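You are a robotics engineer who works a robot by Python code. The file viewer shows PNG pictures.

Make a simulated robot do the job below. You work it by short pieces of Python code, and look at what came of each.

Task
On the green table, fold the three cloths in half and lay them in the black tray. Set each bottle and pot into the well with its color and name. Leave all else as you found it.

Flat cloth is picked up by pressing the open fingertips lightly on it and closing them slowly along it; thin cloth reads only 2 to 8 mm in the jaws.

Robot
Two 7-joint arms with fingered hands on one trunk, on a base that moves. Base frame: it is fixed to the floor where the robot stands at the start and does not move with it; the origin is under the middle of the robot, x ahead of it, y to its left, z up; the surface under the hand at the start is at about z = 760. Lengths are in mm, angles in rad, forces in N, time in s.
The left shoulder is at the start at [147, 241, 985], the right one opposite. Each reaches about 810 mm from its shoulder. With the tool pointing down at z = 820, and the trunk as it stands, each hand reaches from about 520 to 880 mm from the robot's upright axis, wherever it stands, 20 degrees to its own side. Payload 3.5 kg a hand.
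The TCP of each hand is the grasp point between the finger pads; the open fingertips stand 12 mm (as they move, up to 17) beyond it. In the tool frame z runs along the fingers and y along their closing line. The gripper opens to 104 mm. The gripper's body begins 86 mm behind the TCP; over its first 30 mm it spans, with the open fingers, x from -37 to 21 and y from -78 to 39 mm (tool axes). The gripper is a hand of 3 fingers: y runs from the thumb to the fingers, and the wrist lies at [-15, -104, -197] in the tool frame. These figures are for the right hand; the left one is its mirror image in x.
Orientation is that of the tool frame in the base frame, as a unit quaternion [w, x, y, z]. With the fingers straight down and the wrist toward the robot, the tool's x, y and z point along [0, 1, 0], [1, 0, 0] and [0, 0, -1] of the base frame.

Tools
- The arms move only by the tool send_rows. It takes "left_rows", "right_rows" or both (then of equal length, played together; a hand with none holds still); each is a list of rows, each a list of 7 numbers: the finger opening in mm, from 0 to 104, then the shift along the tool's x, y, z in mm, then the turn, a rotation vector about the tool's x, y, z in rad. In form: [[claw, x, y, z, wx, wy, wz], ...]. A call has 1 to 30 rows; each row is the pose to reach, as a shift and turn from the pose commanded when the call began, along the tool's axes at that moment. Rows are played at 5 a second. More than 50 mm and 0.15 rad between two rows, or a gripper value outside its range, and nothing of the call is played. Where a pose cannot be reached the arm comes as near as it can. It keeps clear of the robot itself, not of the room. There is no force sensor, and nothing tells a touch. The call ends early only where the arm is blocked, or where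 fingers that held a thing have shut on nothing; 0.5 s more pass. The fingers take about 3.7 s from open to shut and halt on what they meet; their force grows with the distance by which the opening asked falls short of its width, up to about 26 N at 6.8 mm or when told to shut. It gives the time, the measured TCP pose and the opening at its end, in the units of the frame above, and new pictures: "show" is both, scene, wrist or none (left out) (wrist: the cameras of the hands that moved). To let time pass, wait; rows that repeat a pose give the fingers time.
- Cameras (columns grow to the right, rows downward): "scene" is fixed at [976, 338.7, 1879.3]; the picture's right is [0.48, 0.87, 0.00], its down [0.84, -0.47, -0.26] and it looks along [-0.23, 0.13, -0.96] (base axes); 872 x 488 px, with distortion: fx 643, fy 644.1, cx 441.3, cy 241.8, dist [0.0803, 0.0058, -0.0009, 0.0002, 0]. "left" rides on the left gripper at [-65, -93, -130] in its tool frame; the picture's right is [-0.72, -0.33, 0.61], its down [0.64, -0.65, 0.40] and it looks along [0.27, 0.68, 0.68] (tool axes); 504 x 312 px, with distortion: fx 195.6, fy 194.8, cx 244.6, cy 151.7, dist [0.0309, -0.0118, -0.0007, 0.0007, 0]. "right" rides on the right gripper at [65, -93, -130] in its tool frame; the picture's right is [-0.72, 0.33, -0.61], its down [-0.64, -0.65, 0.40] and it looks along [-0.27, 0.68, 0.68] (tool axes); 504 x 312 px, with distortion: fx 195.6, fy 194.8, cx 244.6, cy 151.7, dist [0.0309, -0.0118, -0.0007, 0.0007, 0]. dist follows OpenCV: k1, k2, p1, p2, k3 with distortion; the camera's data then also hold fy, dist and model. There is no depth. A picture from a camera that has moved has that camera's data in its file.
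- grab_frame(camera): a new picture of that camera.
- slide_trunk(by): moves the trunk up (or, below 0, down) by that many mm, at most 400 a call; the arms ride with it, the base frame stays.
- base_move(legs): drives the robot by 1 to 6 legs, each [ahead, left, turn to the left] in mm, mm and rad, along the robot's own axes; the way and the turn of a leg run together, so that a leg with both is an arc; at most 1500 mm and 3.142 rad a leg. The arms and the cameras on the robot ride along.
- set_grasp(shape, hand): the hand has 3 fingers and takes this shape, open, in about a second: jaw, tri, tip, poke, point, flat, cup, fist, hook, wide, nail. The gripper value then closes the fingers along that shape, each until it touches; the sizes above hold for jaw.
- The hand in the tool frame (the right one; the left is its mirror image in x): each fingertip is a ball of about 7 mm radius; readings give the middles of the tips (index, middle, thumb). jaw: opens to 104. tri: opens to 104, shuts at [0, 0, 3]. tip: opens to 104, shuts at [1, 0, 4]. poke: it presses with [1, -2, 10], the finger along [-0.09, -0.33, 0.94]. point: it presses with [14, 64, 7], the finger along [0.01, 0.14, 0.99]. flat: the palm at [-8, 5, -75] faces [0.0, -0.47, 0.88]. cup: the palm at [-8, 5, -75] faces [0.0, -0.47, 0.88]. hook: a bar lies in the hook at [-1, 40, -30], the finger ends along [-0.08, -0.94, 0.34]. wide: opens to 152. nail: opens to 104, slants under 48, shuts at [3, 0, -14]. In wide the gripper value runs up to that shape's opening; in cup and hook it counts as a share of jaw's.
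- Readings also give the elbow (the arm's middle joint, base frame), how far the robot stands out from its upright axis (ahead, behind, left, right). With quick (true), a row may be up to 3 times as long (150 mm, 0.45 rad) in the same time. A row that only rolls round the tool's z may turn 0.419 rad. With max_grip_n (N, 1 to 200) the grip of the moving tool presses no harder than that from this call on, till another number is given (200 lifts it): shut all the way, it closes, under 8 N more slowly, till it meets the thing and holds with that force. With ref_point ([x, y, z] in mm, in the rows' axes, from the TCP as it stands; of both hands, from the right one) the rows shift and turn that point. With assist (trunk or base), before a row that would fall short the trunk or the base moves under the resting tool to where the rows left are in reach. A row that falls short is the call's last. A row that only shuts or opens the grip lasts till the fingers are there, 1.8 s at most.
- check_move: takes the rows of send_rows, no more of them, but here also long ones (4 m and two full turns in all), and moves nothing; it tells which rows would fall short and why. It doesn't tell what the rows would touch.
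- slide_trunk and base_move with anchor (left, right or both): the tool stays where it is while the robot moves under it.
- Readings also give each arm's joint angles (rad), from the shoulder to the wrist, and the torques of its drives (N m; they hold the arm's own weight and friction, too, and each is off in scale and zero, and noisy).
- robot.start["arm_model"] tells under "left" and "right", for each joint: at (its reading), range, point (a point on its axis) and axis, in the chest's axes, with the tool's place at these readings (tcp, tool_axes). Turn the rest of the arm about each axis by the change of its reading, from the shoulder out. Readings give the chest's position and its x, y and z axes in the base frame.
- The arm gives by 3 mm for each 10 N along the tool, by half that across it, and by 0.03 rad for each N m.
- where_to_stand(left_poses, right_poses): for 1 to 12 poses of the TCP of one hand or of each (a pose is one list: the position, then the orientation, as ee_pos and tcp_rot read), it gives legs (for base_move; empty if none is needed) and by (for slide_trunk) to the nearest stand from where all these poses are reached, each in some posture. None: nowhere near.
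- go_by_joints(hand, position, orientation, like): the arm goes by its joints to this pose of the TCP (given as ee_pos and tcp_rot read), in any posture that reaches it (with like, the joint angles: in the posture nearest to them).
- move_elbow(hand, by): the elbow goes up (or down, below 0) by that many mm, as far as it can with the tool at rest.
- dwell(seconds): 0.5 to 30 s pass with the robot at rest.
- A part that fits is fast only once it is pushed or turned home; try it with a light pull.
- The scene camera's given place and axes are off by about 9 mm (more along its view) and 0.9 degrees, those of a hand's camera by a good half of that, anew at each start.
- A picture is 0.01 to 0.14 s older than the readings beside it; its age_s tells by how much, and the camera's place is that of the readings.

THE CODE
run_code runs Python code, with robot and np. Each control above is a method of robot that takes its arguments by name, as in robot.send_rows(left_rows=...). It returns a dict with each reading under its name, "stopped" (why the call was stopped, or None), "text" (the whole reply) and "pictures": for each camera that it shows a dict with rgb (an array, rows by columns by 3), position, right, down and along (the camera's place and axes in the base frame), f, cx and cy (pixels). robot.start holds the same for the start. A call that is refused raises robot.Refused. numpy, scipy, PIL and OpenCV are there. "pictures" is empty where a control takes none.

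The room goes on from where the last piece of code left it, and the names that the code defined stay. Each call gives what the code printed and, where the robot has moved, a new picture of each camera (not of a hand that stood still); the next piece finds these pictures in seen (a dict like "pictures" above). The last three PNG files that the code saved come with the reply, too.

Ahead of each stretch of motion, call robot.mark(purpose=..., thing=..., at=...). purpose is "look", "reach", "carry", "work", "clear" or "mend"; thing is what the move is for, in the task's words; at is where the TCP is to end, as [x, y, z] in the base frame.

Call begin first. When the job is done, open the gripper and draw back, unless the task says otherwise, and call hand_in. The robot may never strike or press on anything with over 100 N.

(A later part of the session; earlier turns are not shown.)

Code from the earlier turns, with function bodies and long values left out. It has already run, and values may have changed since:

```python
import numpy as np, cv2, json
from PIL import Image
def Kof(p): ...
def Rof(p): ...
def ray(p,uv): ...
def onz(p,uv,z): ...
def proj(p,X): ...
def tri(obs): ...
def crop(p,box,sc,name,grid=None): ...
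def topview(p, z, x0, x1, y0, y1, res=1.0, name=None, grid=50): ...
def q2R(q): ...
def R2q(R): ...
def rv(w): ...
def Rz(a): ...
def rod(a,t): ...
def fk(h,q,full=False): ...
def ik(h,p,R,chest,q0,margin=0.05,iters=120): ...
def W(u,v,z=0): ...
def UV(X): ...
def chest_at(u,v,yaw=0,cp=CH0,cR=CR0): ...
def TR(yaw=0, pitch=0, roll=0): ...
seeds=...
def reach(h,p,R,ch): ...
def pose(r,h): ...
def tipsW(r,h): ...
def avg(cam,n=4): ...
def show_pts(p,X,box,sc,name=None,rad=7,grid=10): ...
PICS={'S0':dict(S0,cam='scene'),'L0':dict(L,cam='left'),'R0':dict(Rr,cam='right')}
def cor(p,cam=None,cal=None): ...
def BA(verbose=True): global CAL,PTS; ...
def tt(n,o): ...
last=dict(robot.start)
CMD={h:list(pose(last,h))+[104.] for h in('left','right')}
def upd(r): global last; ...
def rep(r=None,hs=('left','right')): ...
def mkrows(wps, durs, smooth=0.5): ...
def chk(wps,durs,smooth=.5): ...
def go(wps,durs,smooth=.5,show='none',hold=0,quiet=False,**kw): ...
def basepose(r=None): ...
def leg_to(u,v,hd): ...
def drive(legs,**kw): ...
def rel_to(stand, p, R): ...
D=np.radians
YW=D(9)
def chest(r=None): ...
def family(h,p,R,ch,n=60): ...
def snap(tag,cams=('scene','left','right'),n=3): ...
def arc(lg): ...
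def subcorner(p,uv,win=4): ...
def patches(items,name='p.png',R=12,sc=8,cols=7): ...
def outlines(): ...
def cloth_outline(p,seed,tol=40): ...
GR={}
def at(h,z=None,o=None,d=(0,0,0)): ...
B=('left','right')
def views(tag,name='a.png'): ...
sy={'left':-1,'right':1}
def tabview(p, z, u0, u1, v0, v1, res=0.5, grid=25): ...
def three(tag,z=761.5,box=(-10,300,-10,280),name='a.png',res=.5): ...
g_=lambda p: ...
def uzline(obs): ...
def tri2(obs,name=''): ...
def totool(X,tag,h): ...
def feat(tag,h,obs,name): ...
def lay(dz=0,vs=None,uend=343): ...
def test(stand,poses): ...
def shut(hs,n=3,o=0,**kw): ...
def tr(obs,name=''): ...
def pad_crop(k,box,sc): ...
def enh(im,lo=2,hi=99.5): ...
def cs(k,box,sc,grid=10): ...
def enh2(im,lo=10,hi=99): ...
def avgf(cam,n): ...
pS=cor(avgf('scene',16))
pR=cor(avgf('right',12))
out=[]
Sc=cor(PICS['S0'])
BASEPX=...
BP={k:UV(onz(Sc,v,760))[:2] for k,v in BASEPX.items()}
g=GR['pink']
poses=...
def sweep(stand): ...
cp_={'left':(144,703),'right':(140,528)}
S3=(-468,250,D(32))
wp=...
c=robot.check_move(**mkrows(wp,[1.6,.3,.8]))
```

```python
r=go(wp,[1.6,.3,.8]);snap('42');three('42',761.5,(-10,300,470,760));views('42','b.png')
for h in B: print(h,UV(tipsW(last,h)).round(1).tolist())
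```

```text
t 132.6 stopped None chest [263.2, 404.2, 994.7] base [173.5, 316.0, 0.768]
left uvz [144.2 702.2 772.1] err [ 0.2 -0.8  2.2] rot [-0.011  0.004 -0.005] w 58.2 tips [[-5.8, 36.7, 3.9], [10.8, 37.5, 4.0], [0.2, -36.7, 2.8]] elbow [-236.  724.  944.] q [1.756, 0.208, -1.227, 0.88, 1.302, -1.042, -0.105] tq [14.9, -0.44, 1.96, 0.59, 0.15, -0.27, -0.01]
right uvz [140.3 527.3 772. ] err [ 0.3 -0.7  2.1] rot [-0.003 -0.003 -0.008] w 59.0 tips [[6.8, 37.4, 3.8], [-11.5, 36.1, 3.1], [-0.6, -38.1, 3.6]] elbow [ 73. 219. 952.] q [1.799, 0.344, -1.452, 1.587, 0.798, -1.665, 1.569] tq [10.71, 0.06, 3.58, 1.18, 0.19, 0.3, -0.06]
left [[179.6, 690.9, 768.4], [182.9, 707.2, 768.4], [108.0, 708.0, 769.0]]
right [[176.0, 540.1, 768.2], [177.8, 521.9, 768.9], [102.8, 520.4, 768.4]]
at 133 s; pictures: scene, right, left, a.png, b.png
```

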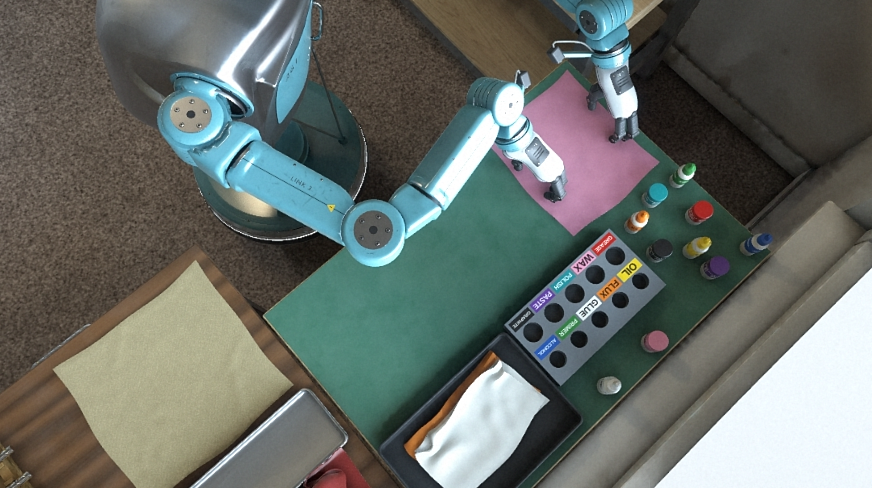

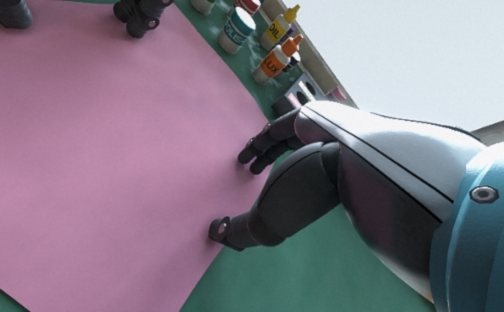

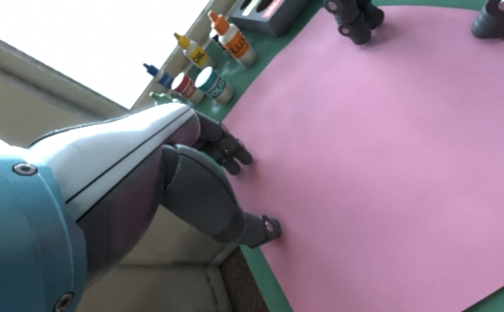

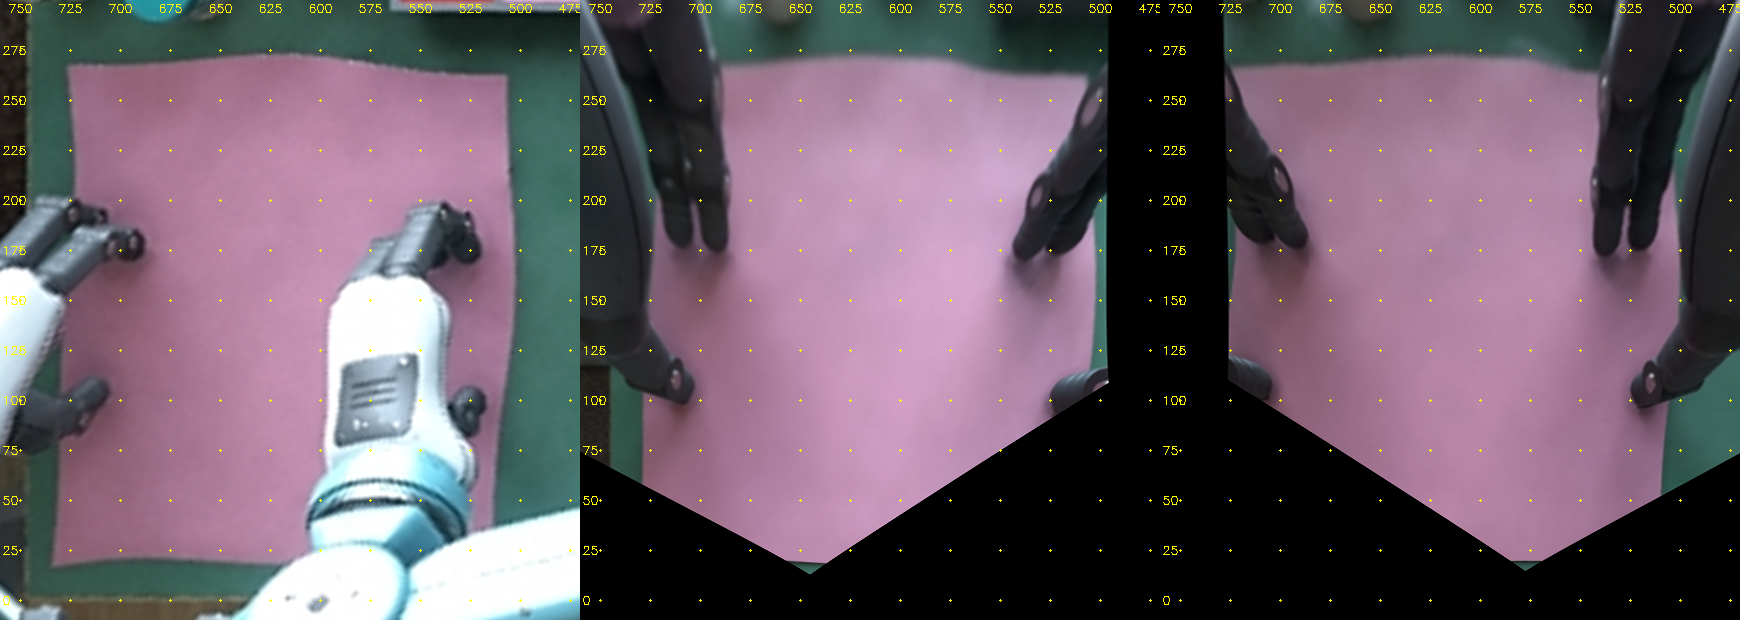

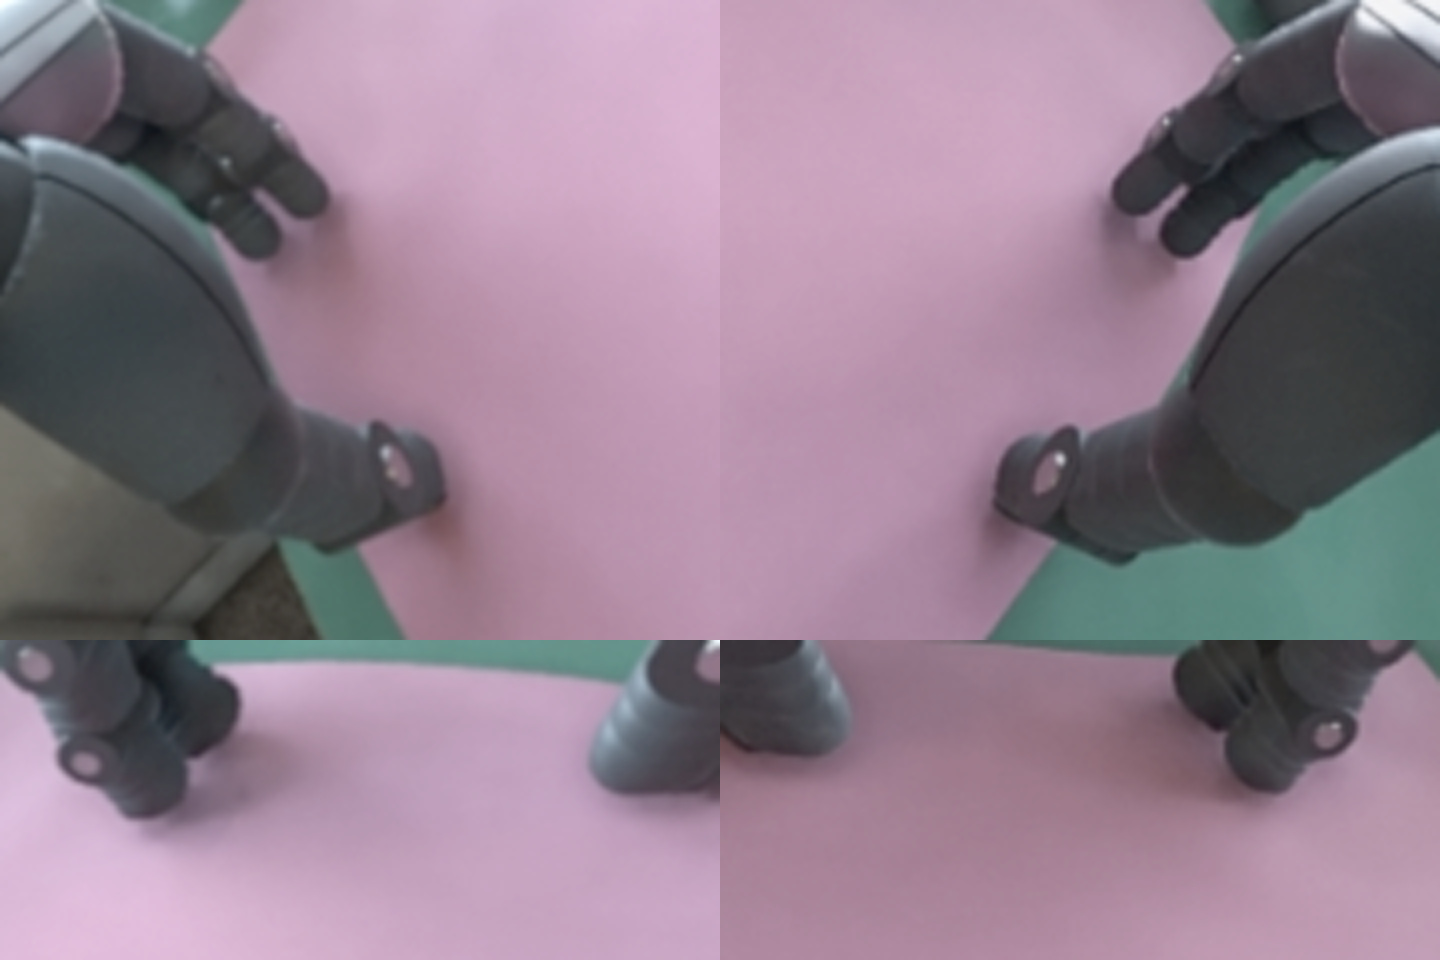

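```python
rl=[[0,0,0,0,.008,0,0]]*4;rr=[[0,0,0,0,0,0,0]]*4
r=robot.send_rows(left_rows=rl,right_rows=rr,show='none');upd(r)
CMD['left'][1]=CMD['left'][1]@rv([.008,0,0])
for h in B:
    CMD[h][2]=0
    if r['stopped']: CMD[h][:2]=pose(r,h)
rep(r);snap('43');three('43',761.5,(-10,300,470,760));views('43','b.png')
for h in B: print(h,UV(tipsW(last,h)).round(1).tolist())
```

```text
t 134.0 stopped None chest [263.2, 404.4, 994.6] base [173.4, 316.0, 0.768]
left uvz [144.6 702.5 772.7] err [ 0.6 -0.5  2.8] rot [-0.014  0.004 -0.005] w 42.9 tips [[-5.2, 22.6, 3.9], [11.0, 35.7, 3.6], [0.1, -28.3, 3.1]] elbow [-235.  723.  945.] q [1.759, 0.202, -1.227, 0.871, 1.304, -1.047, -0.108] tq [13.73, -0.31, 2.0, 0.41, 0.21, -0.47, -0.08]
right uvz [140.8 528.  772.1] err [ 0.8 -0.   2.2] rot [-0.007 -0.001 -0.008] w 48.9 tips [[6.4, 29.5, 4.4], [-11.3, 25.1, 3.4], [-0.8, -38.2, 2.8]] elbow [ 73. 219. 951.] q [1.799, 0.346, -1.452, 1.588, 0.794, -1.663, 1.571] tq [10.3, 0.05, 3.79, 1.71, 0.53, -0.08, -0.09]
left [[166.1, 693.9, 768.8], [181.5, 707.9, 769.2], [116.6, 706.9, 769.6]]
right [[168.9, 539.1, 767.8], [167.4, 521.0, 768.8], [103.3, 520.9, 769.2]]
at 134 s; pictures: scene, right, left, a.png, b.png
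```

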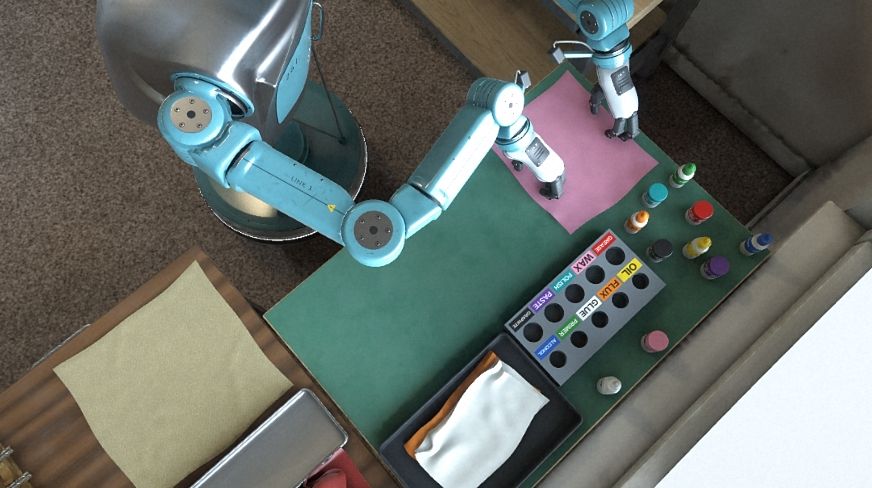

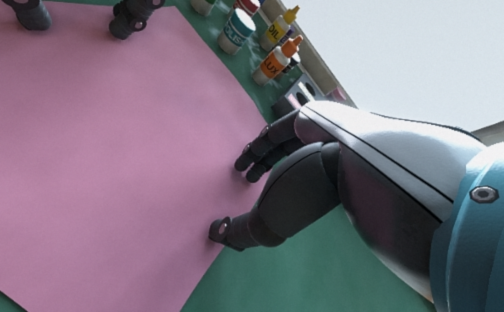

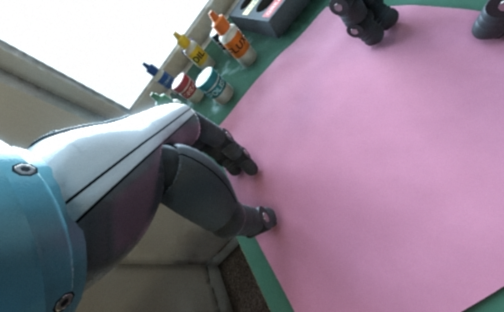

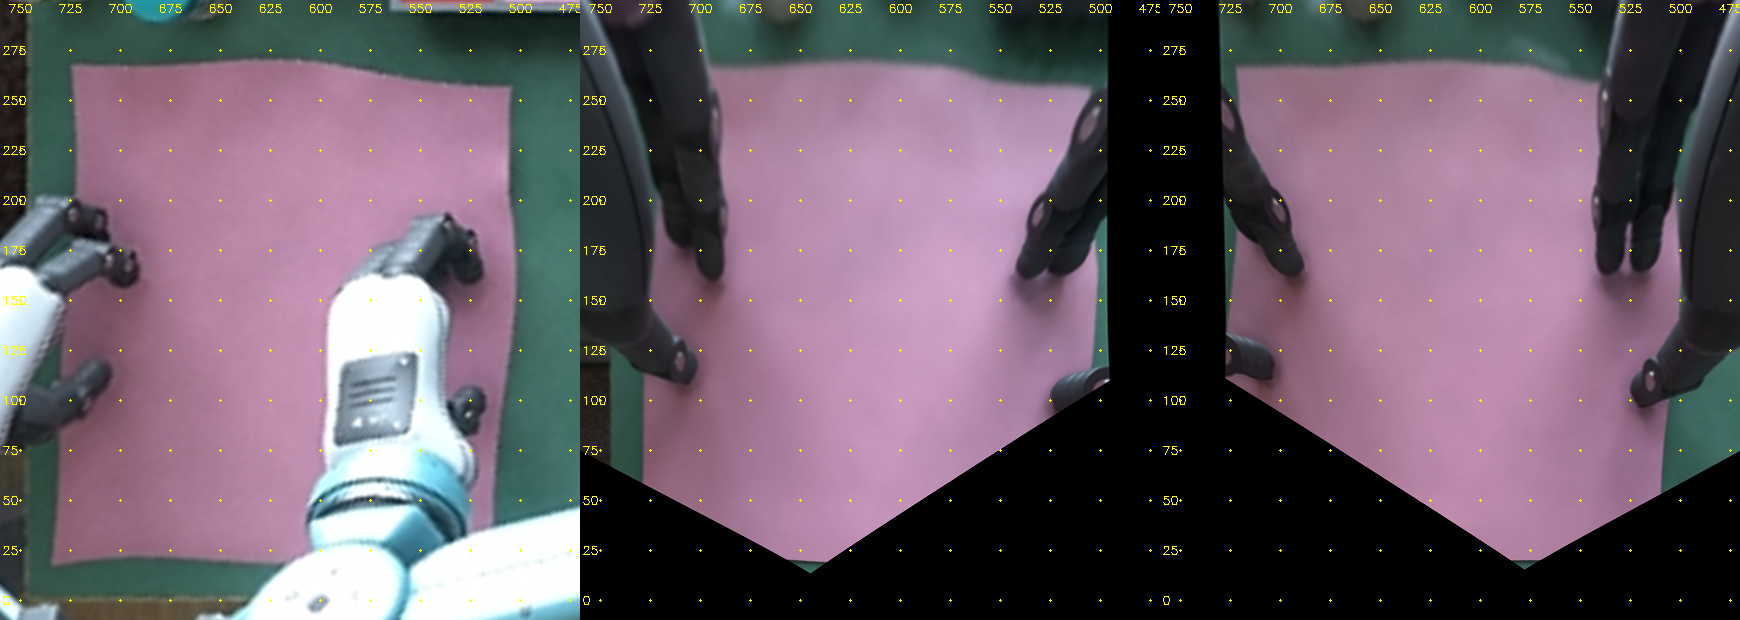

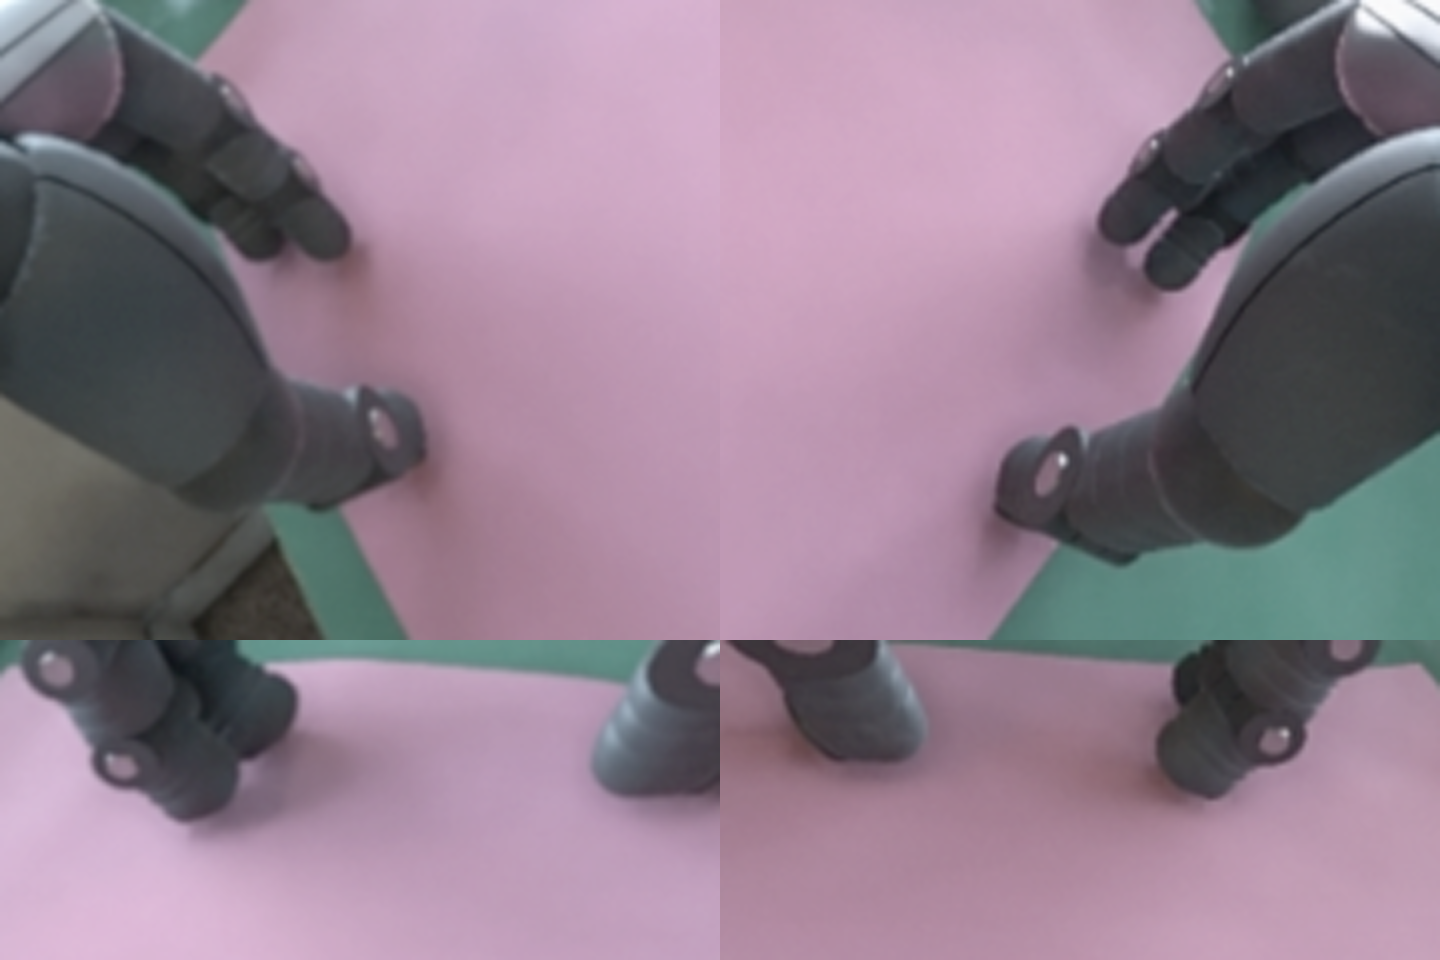

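```python
r=go({h:[at(h,770.9,o=0)] for h in B},[.2],smooth=.1,hold=6);snap('44');three('44',761.5,(-10,300,470,760));views('44','b.png')
for h in B: print(h,UV(tipsW(last,h)).round(1).tolist())
```

```text
t 136.2 stopped None chest [263.1, 404.4, 994.7] base [173.5, 316.0, 0.768]
left uvz [143.8 701.8 772.9] err [-0.2 -1.2  2. ] rot [-0.011  0.004 -0.005] w 18.5 tips [[-5.7, 19.9, 3.9], [11.0, 37.1, 4.4], [0.7, -5.1, 4.3]] elbow [-235.  723.  945.] q [1.761, 0.202, -1.229, 0.873, 1.304, -1.051, -0.106] tq [15.37, -0.39, 2.24, 0.57, 0.09, 0.23, -0.04]
right uvz [140.1 528.3 773.4] err [0.1 0.3 2.5] rot [-0.005  0.003 -0.005] w 4.2 tips [[4.8, -3.0, 1.5], [-11.1, 4.9, 0.6], [-0.7, -15.2, 1.8]] elbow [ 73. 219. 952.] q [1.799, 0.344, -1.449, 1.587, 0.799, -1.665, 1.573] tq [10.25, 0.26, 3.61, 1.82, 0.72, -0.35, -0.15]
left [[162.6, 693.2, 768.9], [182.1, 707.1, 768.5], [138.9, 703.3, 768.6]]
right [[136.3, 532.6, 771.9], [146.7, 518.2, 772.8], [125.2, 525.2, 771.6]]
at 136 s; pictures: scene, right, left, a.png, b.png
```

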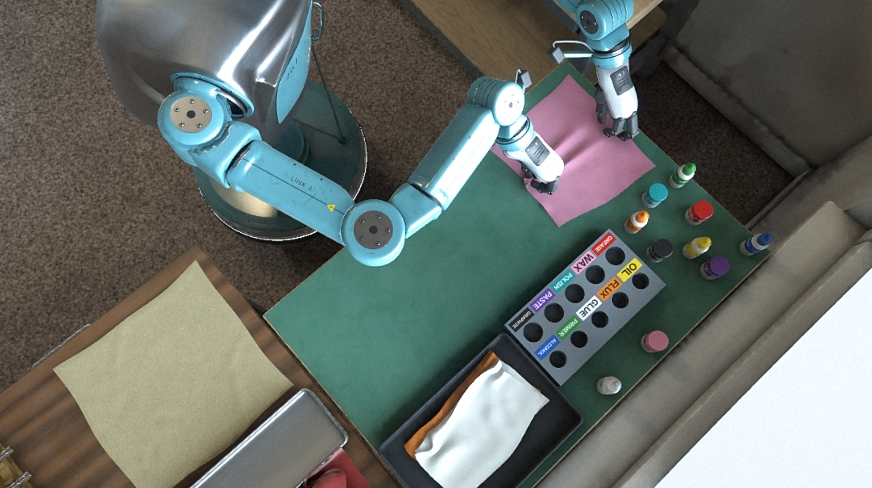

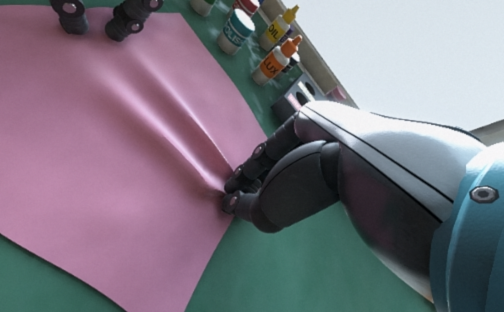

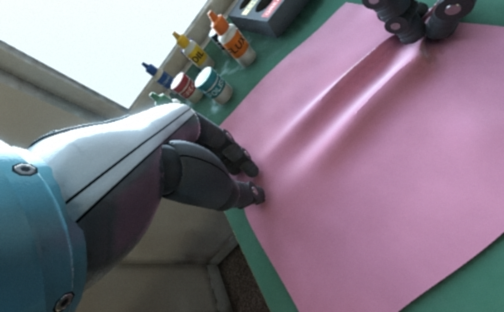

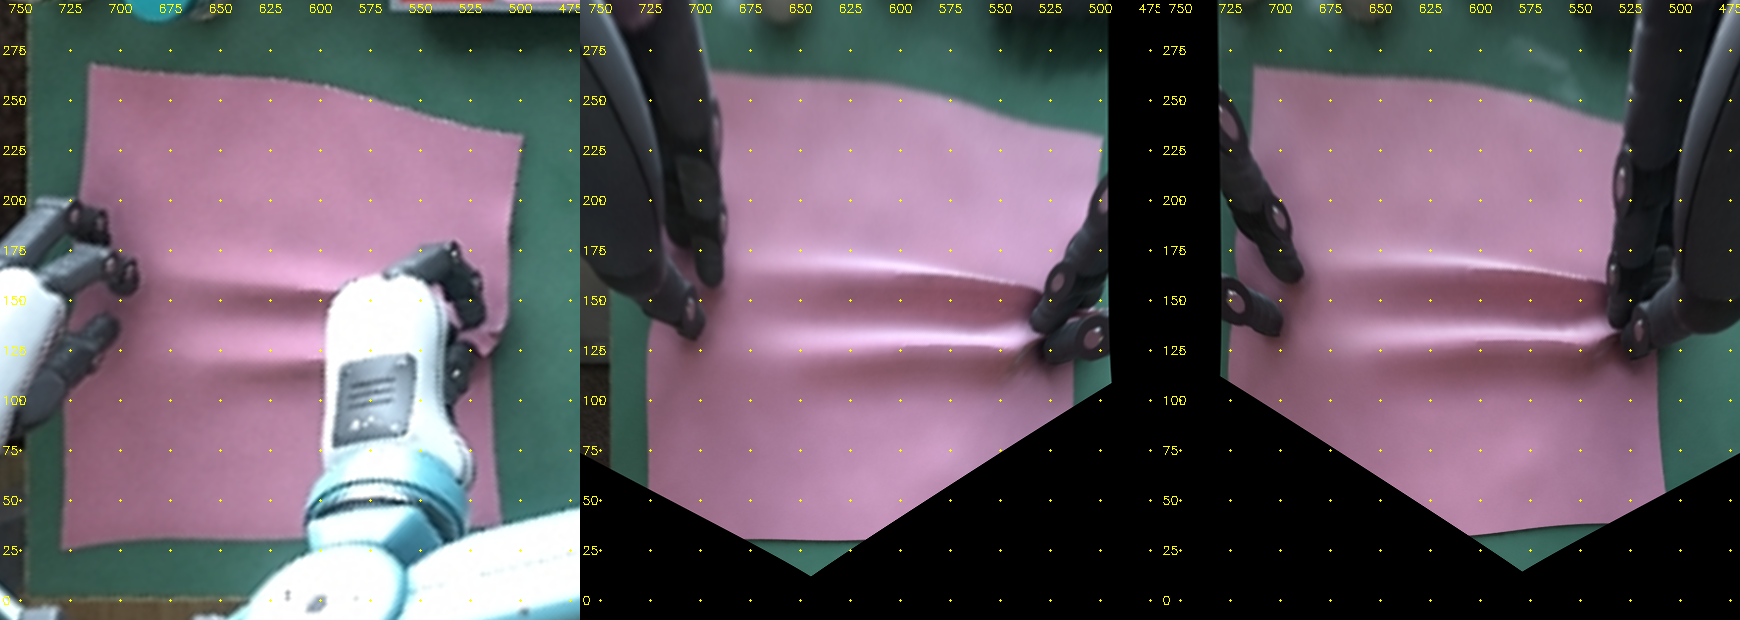

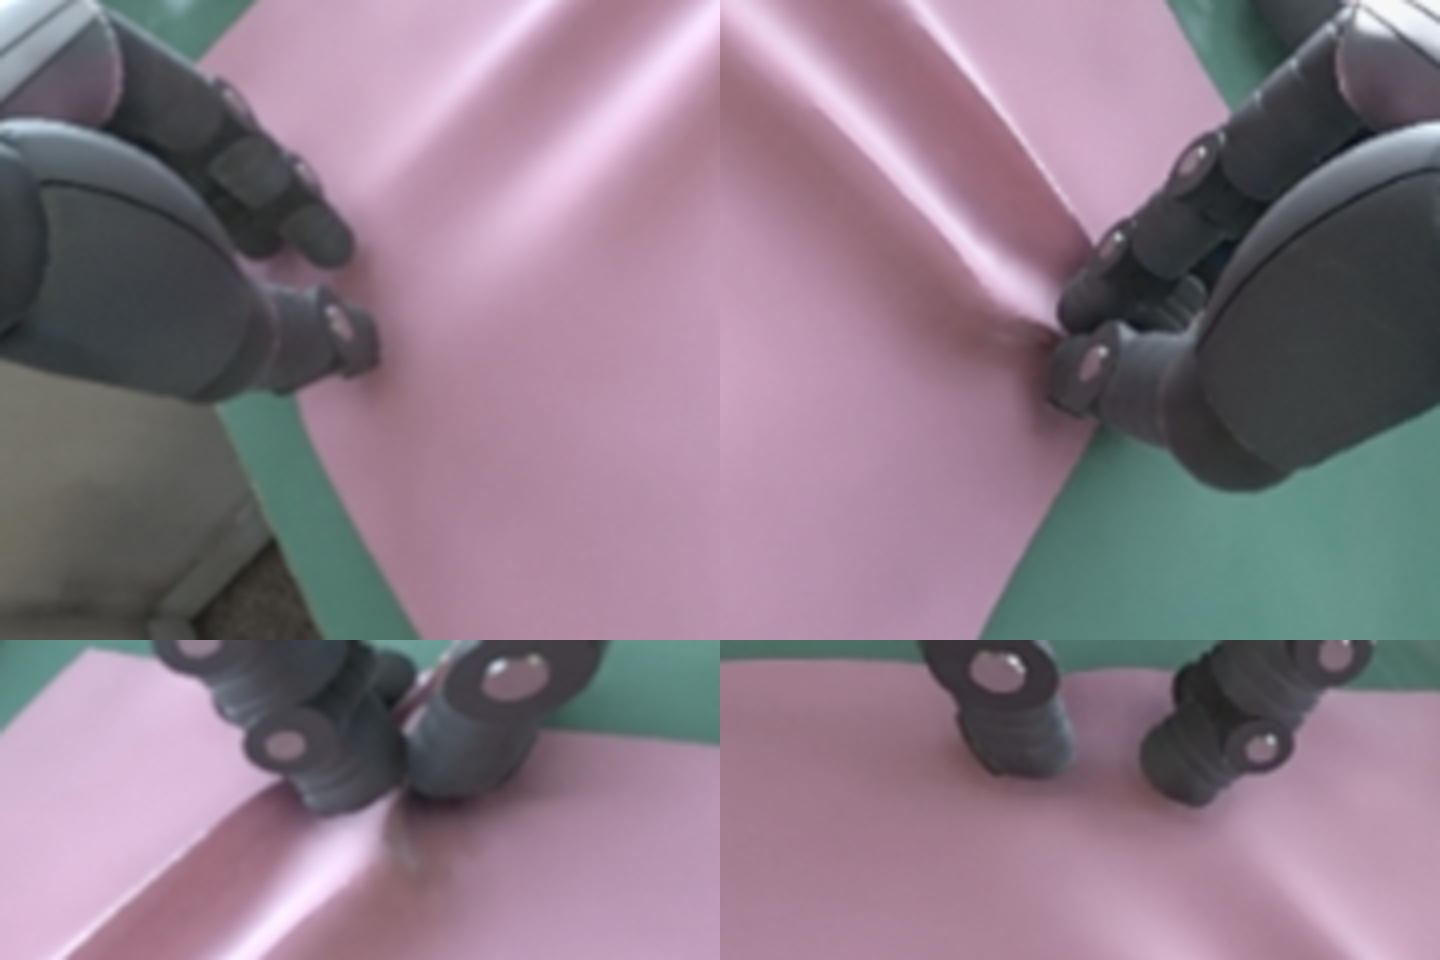

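```python
robot.mark(purpose='mend',thing='pink cloth',at=[float(x) for x in W(144,703,790)])
CMD['left'][2]=20
r=go({'left':[at('left',782,o=22),at('left',795,o=40)],'right':[at('right',782),at('right',800)]},[.4,.6],.3);snap('45');three('45',761.5,(-10,300,470,760));views('45','b.png')
```

```text
t 138.2 stopped None chest [263.9, 405.1, 994.4] base [173.4, 316.0, 0.768]
left uvz [144.  702.7 793.4] err [-0.  -0.3 -1.6] rot [-0.005  0.002 -0.005] w 39.3 tips [[-6.3, 27.8, 3.7], [10.9, 27.0, 4.2], [1.0, -28.1, 2.7]] elbow [-233.  722.  956.] q [1.796, 0.197, -1.211, 0.867, 1.311, -1.096, -0.105] tq [18.89, 0.05, 3.88, 1.86, 0.23, 0.49, 0.06]
right uvz [140.  527.6 798. ] err [ 0.  -0.4 -2. ] rot [ 0.    -0.001 -0.005] w 0.0 tips [[6.4, -2.3, 3.4], [-8.9, 2.2, 3.1], [-0.1, -12.9, 3.6]] elbow [ 74. 220. 963.] q [1.836, 0.342, -1.414, 1.59, 0.834, -1.709, 1.545] tq [13.96, -0.22, 5.69, 0.93, -0.64, -0.03, 0.0]
at 138 s; pictures: scene, right, left, a.png, b.png
```

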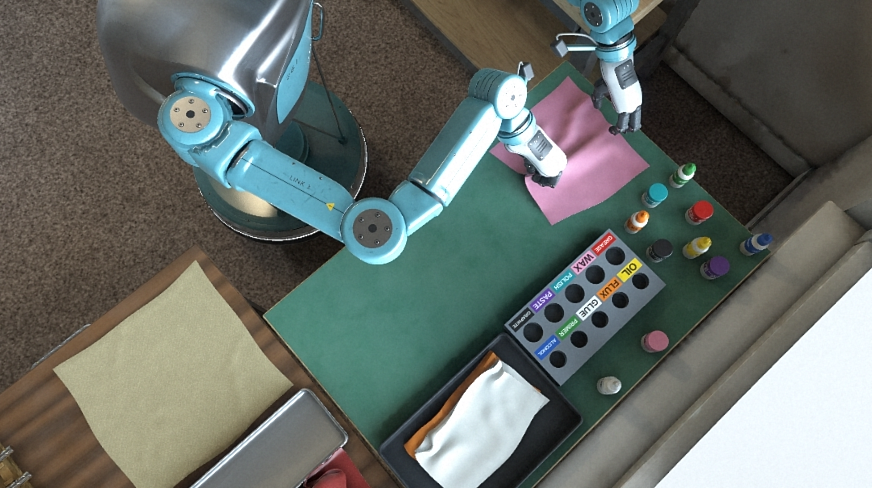

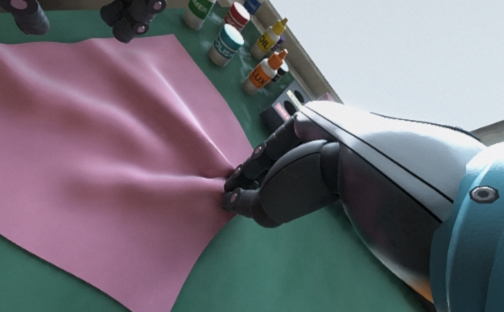

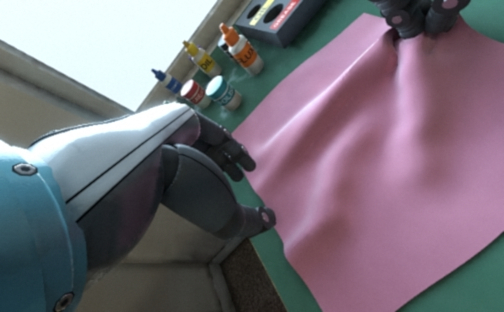

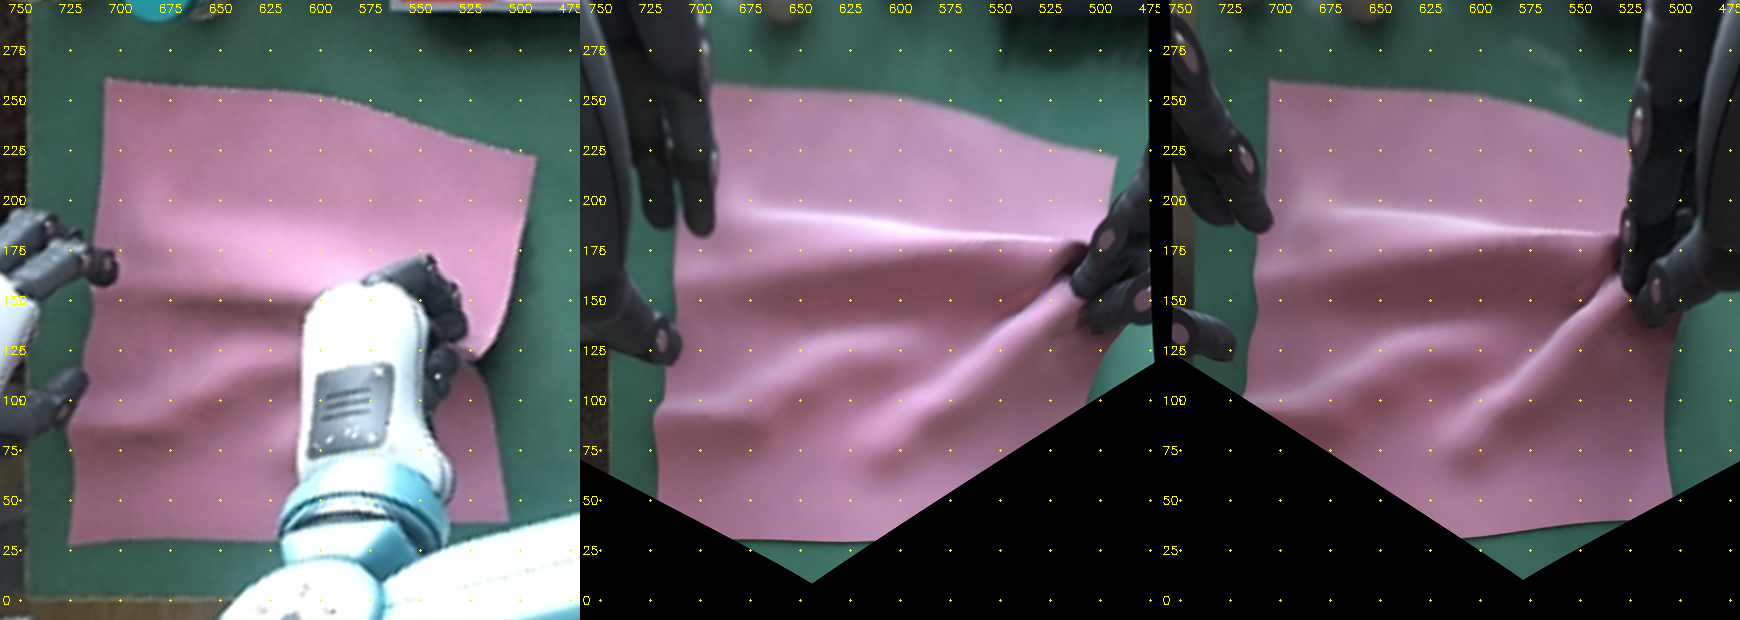

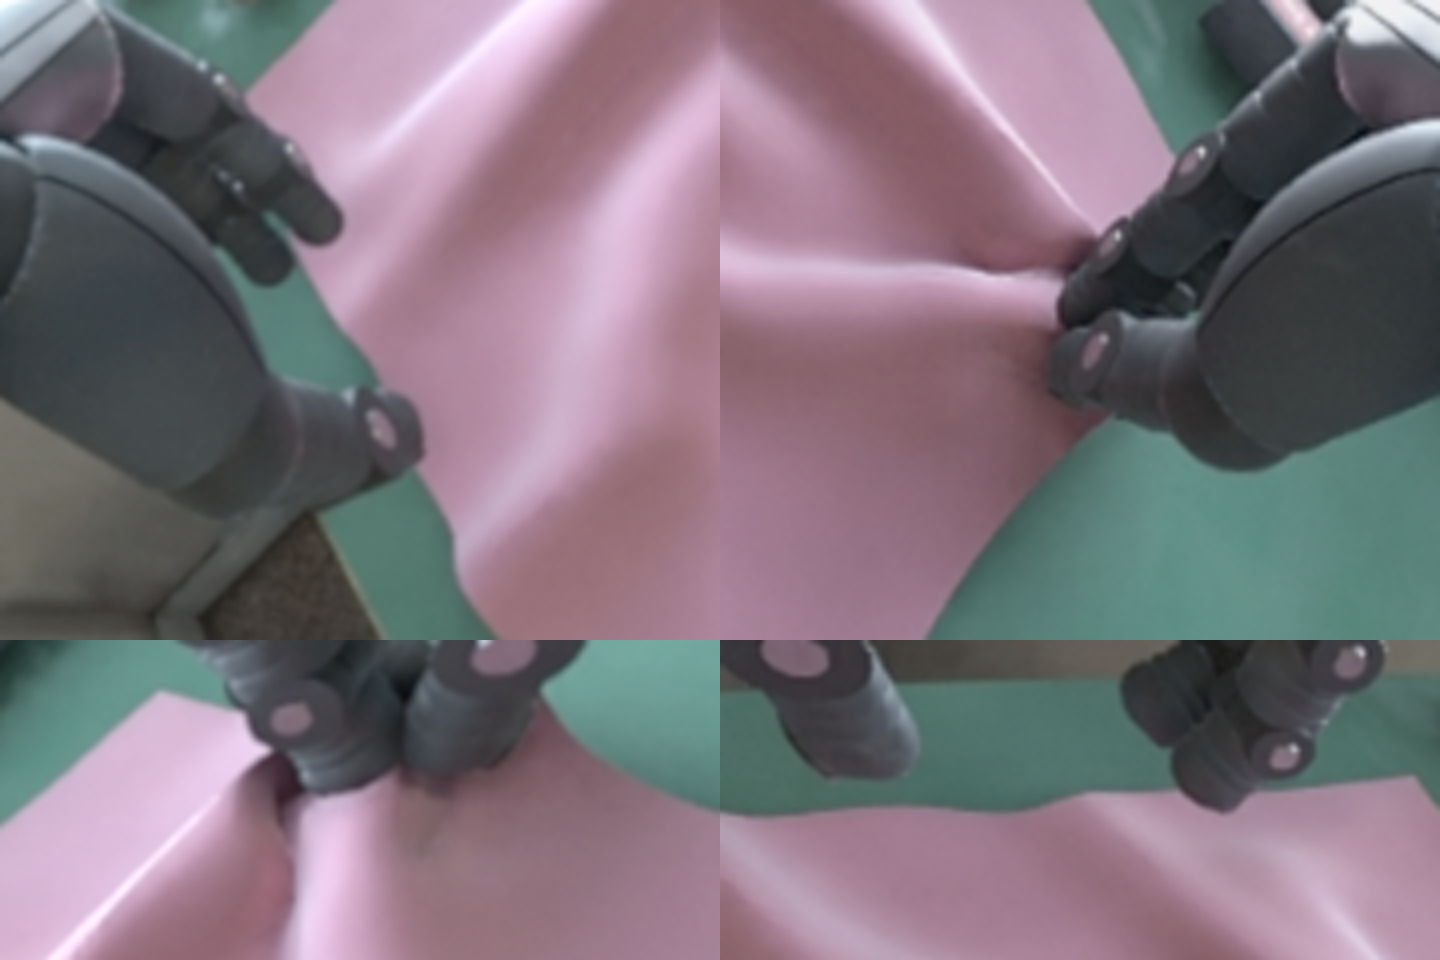

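```python
Rb=TR(-YW,.08)
r=go({'left':[(W(143,689,790),Rb,60),(W(143,689,773.0),Rb,60)]},[.7,.6],.3);print(UV(tipsW(last,'left')).round(1).tolist())
if last['left_ee_pos'][2]-773>.6:
    r=go({'left':[at('left',d=(36,0,0))]},[1.2],.3);print(UV(tipsW(last,'left')).round(1).tolist())
snap('46');three('46',761.5,(-10,300,470,760));views('46','b.png')
```

```text
t 140.1 stopped None chest [263.7, 404.9, 993.7] base [173.4, 316.0, 0.768]
left uvz [143.3 688.2 775. ] err [ 0.3 -0.8  2. ] rot [-0.002  0.001 -0.005] w 59.0 tips [[-6.0, 36.8, 4.4], [10.2, 37.5, 4.0], [-0.5, -38.1, 2.7]] elbow [-251.  739.  937.] q [1.738, 0.281, -1.262, 1.054, 1.267, -0.965, 0.016] tq [14.71, 0.18, 2.65, 0.67, 0.11, 0.15, -0.11]
[[178.9, 676.7, 773.6], [182.1, 692.6, 774.1], [105.9, 693.5, 769.2]]
t 142.1 stopped None chest [263.6, 404.9, 993.6] base [173.4, 316.0, 0.768]
left uvz [177.6 688.5 775. ] err [-1.4 -0.5  2. ] rot [ 0.008  0.003 -0.006] w 46.3 tips [[-5.2, 28.0, 3.8], [10.9, 28.9, 3.9], [-0.8, -35.2, 2.5]] elbow [-215.  697.  948.] q [1.775, 0.096, -1.223, 0.71, 1.33, -0.951, -0.175] tq [15.64, -0.6, 2.29, 1.08, -0.02, 0.94, -0.03]
[[204.7, 679.2, 773.2], [208.0, 694.9, 773.2], [142.9, 693.0, 770.0]]
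at 142 s; pictures: scene, left, a.png, b.png
```

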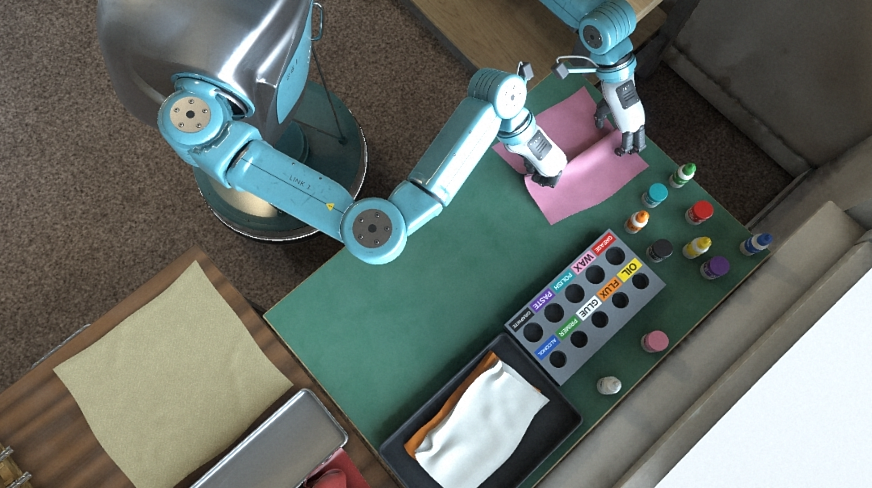

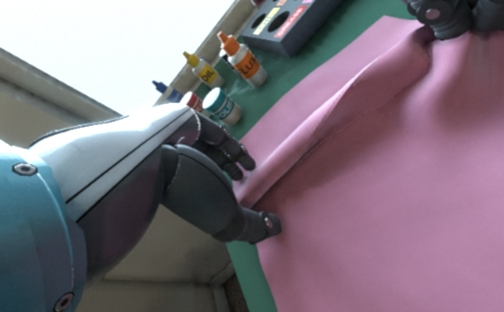

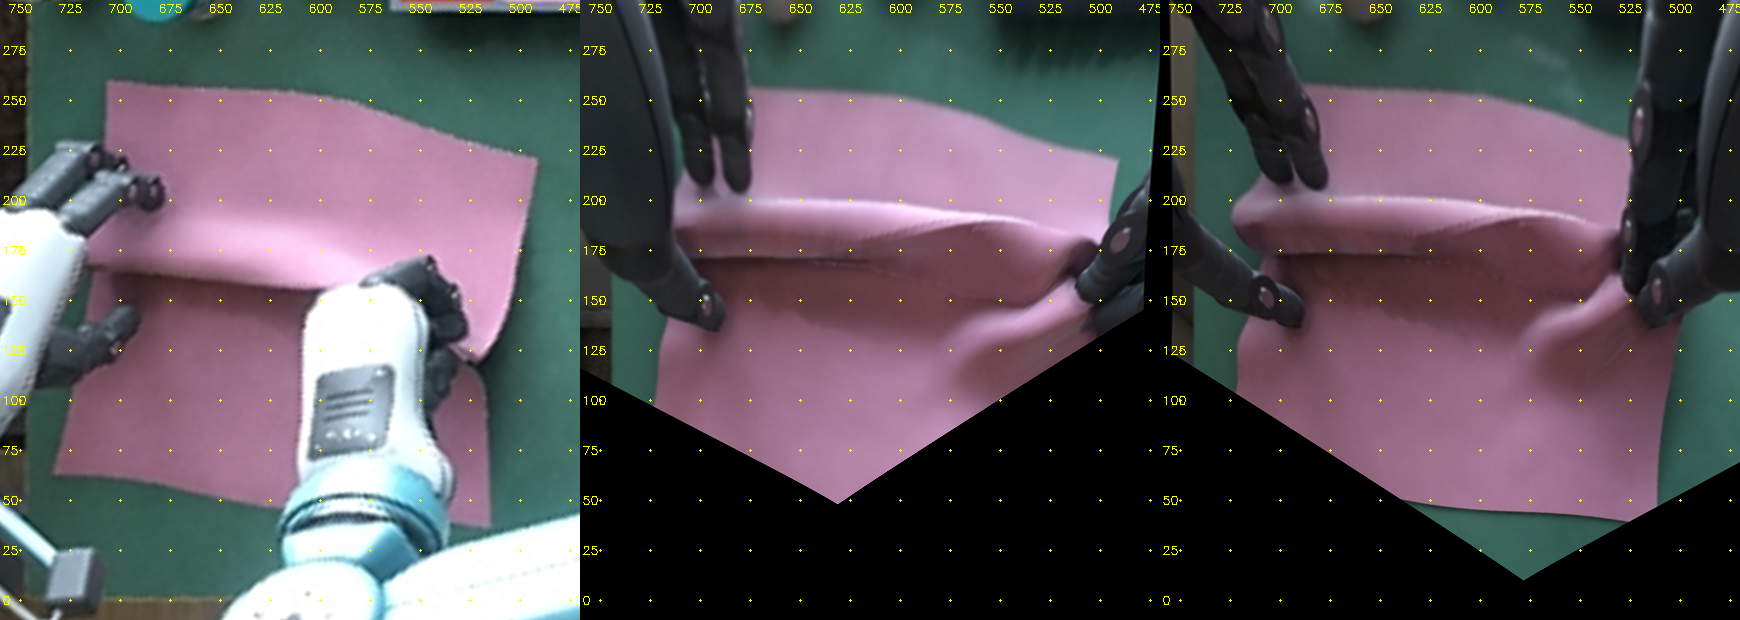

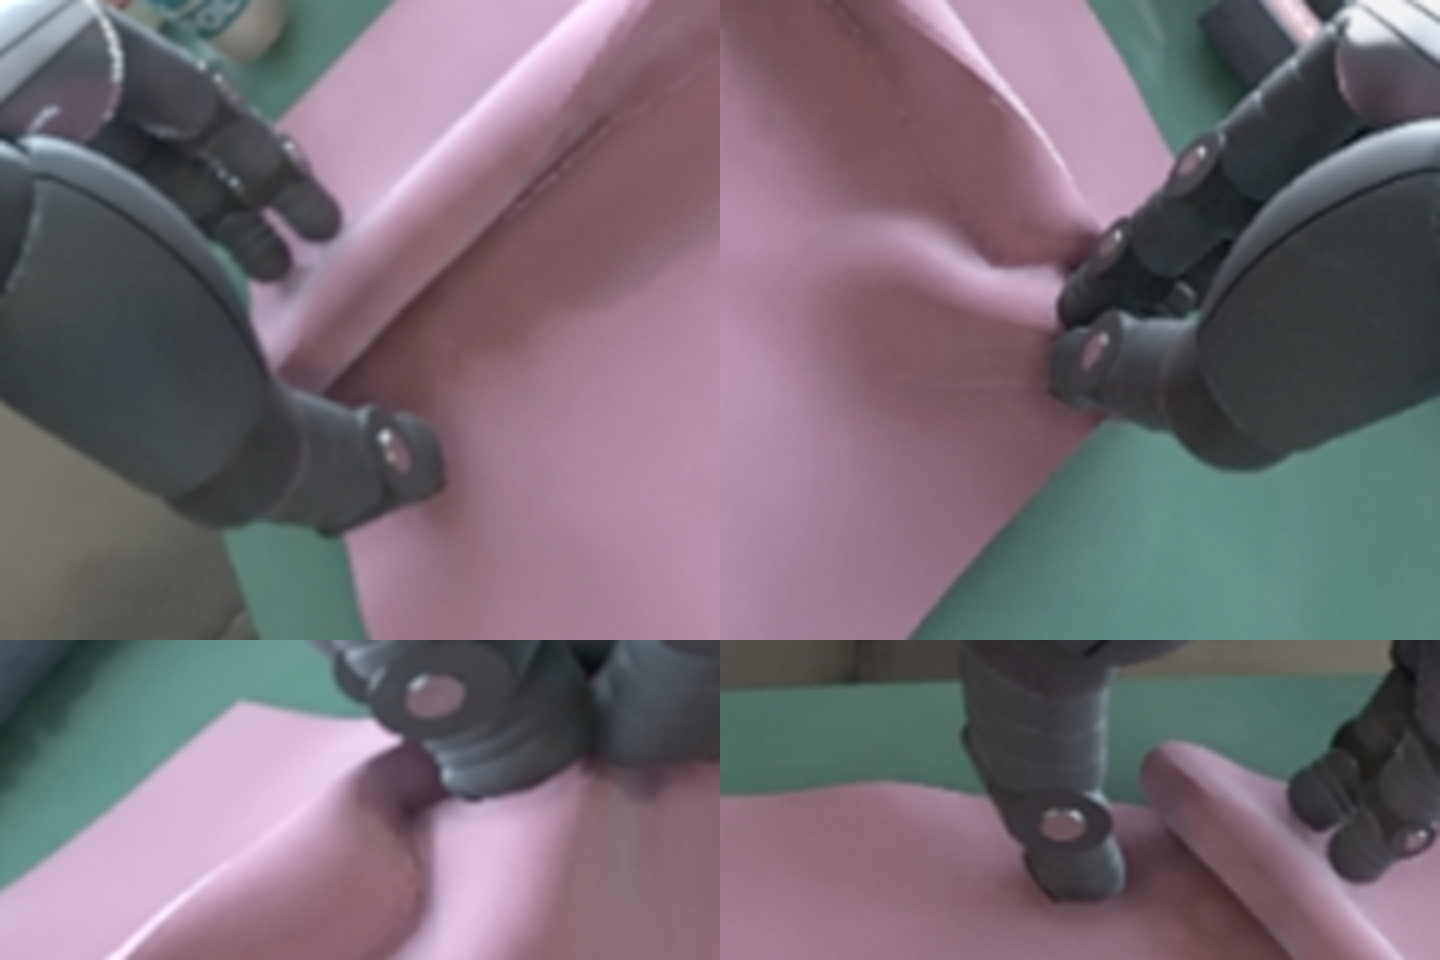

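```python
print(CMD)
rep(last) if True else None
```

```text
{'left': [array([711.39245653, 876.63965647, 773.        ]), array([[-0.05345298,  0.99537665,  0.07980045],
       [ 0.99857037,  0.05328202,  0.00427168],
       [ 0.        ,  0.07991469, -0.99680171]]), 60], 'right': [array([706.9037132 , 711.04421214, 800.        ]), array([[-0.35941202,  0.93317151, -0.00373271],
       [ 0.93317898,  0.35940915, -0.00143764],
       [ 0.        , -0.00399999, -0.999992  ]]), 0]}
t 142.1 stopped None chest [263.6, 404.9, 993.6] base [173.4, 316.0, 0.768]
left uvz [177.6 688.5 775. ] err [-1.4 -0.5  2. ] rot [ 0.008  0.003 -0.006] w 46.3 tips [[-5.2, 28.0, 3.8], [10.9, 28.9, 3.9], [-0.8, -35.2, 2.5]] elbow [-215.  697.  948.] q [1.775, 0.096, -1.223, 0.71, 1.33, -0.951, -0.175] tq [15.64, -0.6, 2.29, 1.08, -0.02, 0.94, -0.03]
right uvz [139.6 527.4 798.3] err [-0.4 -0.6 -1.7] rot [-0.001  0.001 -0.005] w 0.0 tips [[6.4, -2.3, 3.4], [-8.9, 2.2, 3.1], [-0.1, -12.9, 3.6]] elbow [ 74. 220. 963.] q [1.838, 0.342, -1.412, 1.592, 0.836, -1.71, 1.545] tq [13.78, 0.41, 5.9, 1.3, -0.55, 0.06, 0.02]
at 142 s; pictures: none, as the robot has not moved
```

```python
snap('47')
three('47',761.5,(20,320,470,760),'a.png',.6)
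views('47','b.png')
Image.fromarray(np.hstack([cv2.resize(g_('L47') if False else (255*(PICS['L47']['rgb']/255)**.7).astype('u1'),None,fx=1.7,fy=1.7,interpolation=cv2.INTER_CUBIC),cv2.resize((255*(PICS['R47']['rgb']/255)**.7).astype('u1'),None,fx=1.7,fy=1.7,interpolation=cv2.INTER_CUBIC)])).save('c.png')
```

```text
at 142 s; pictures: a.png, b.png, c.png
```

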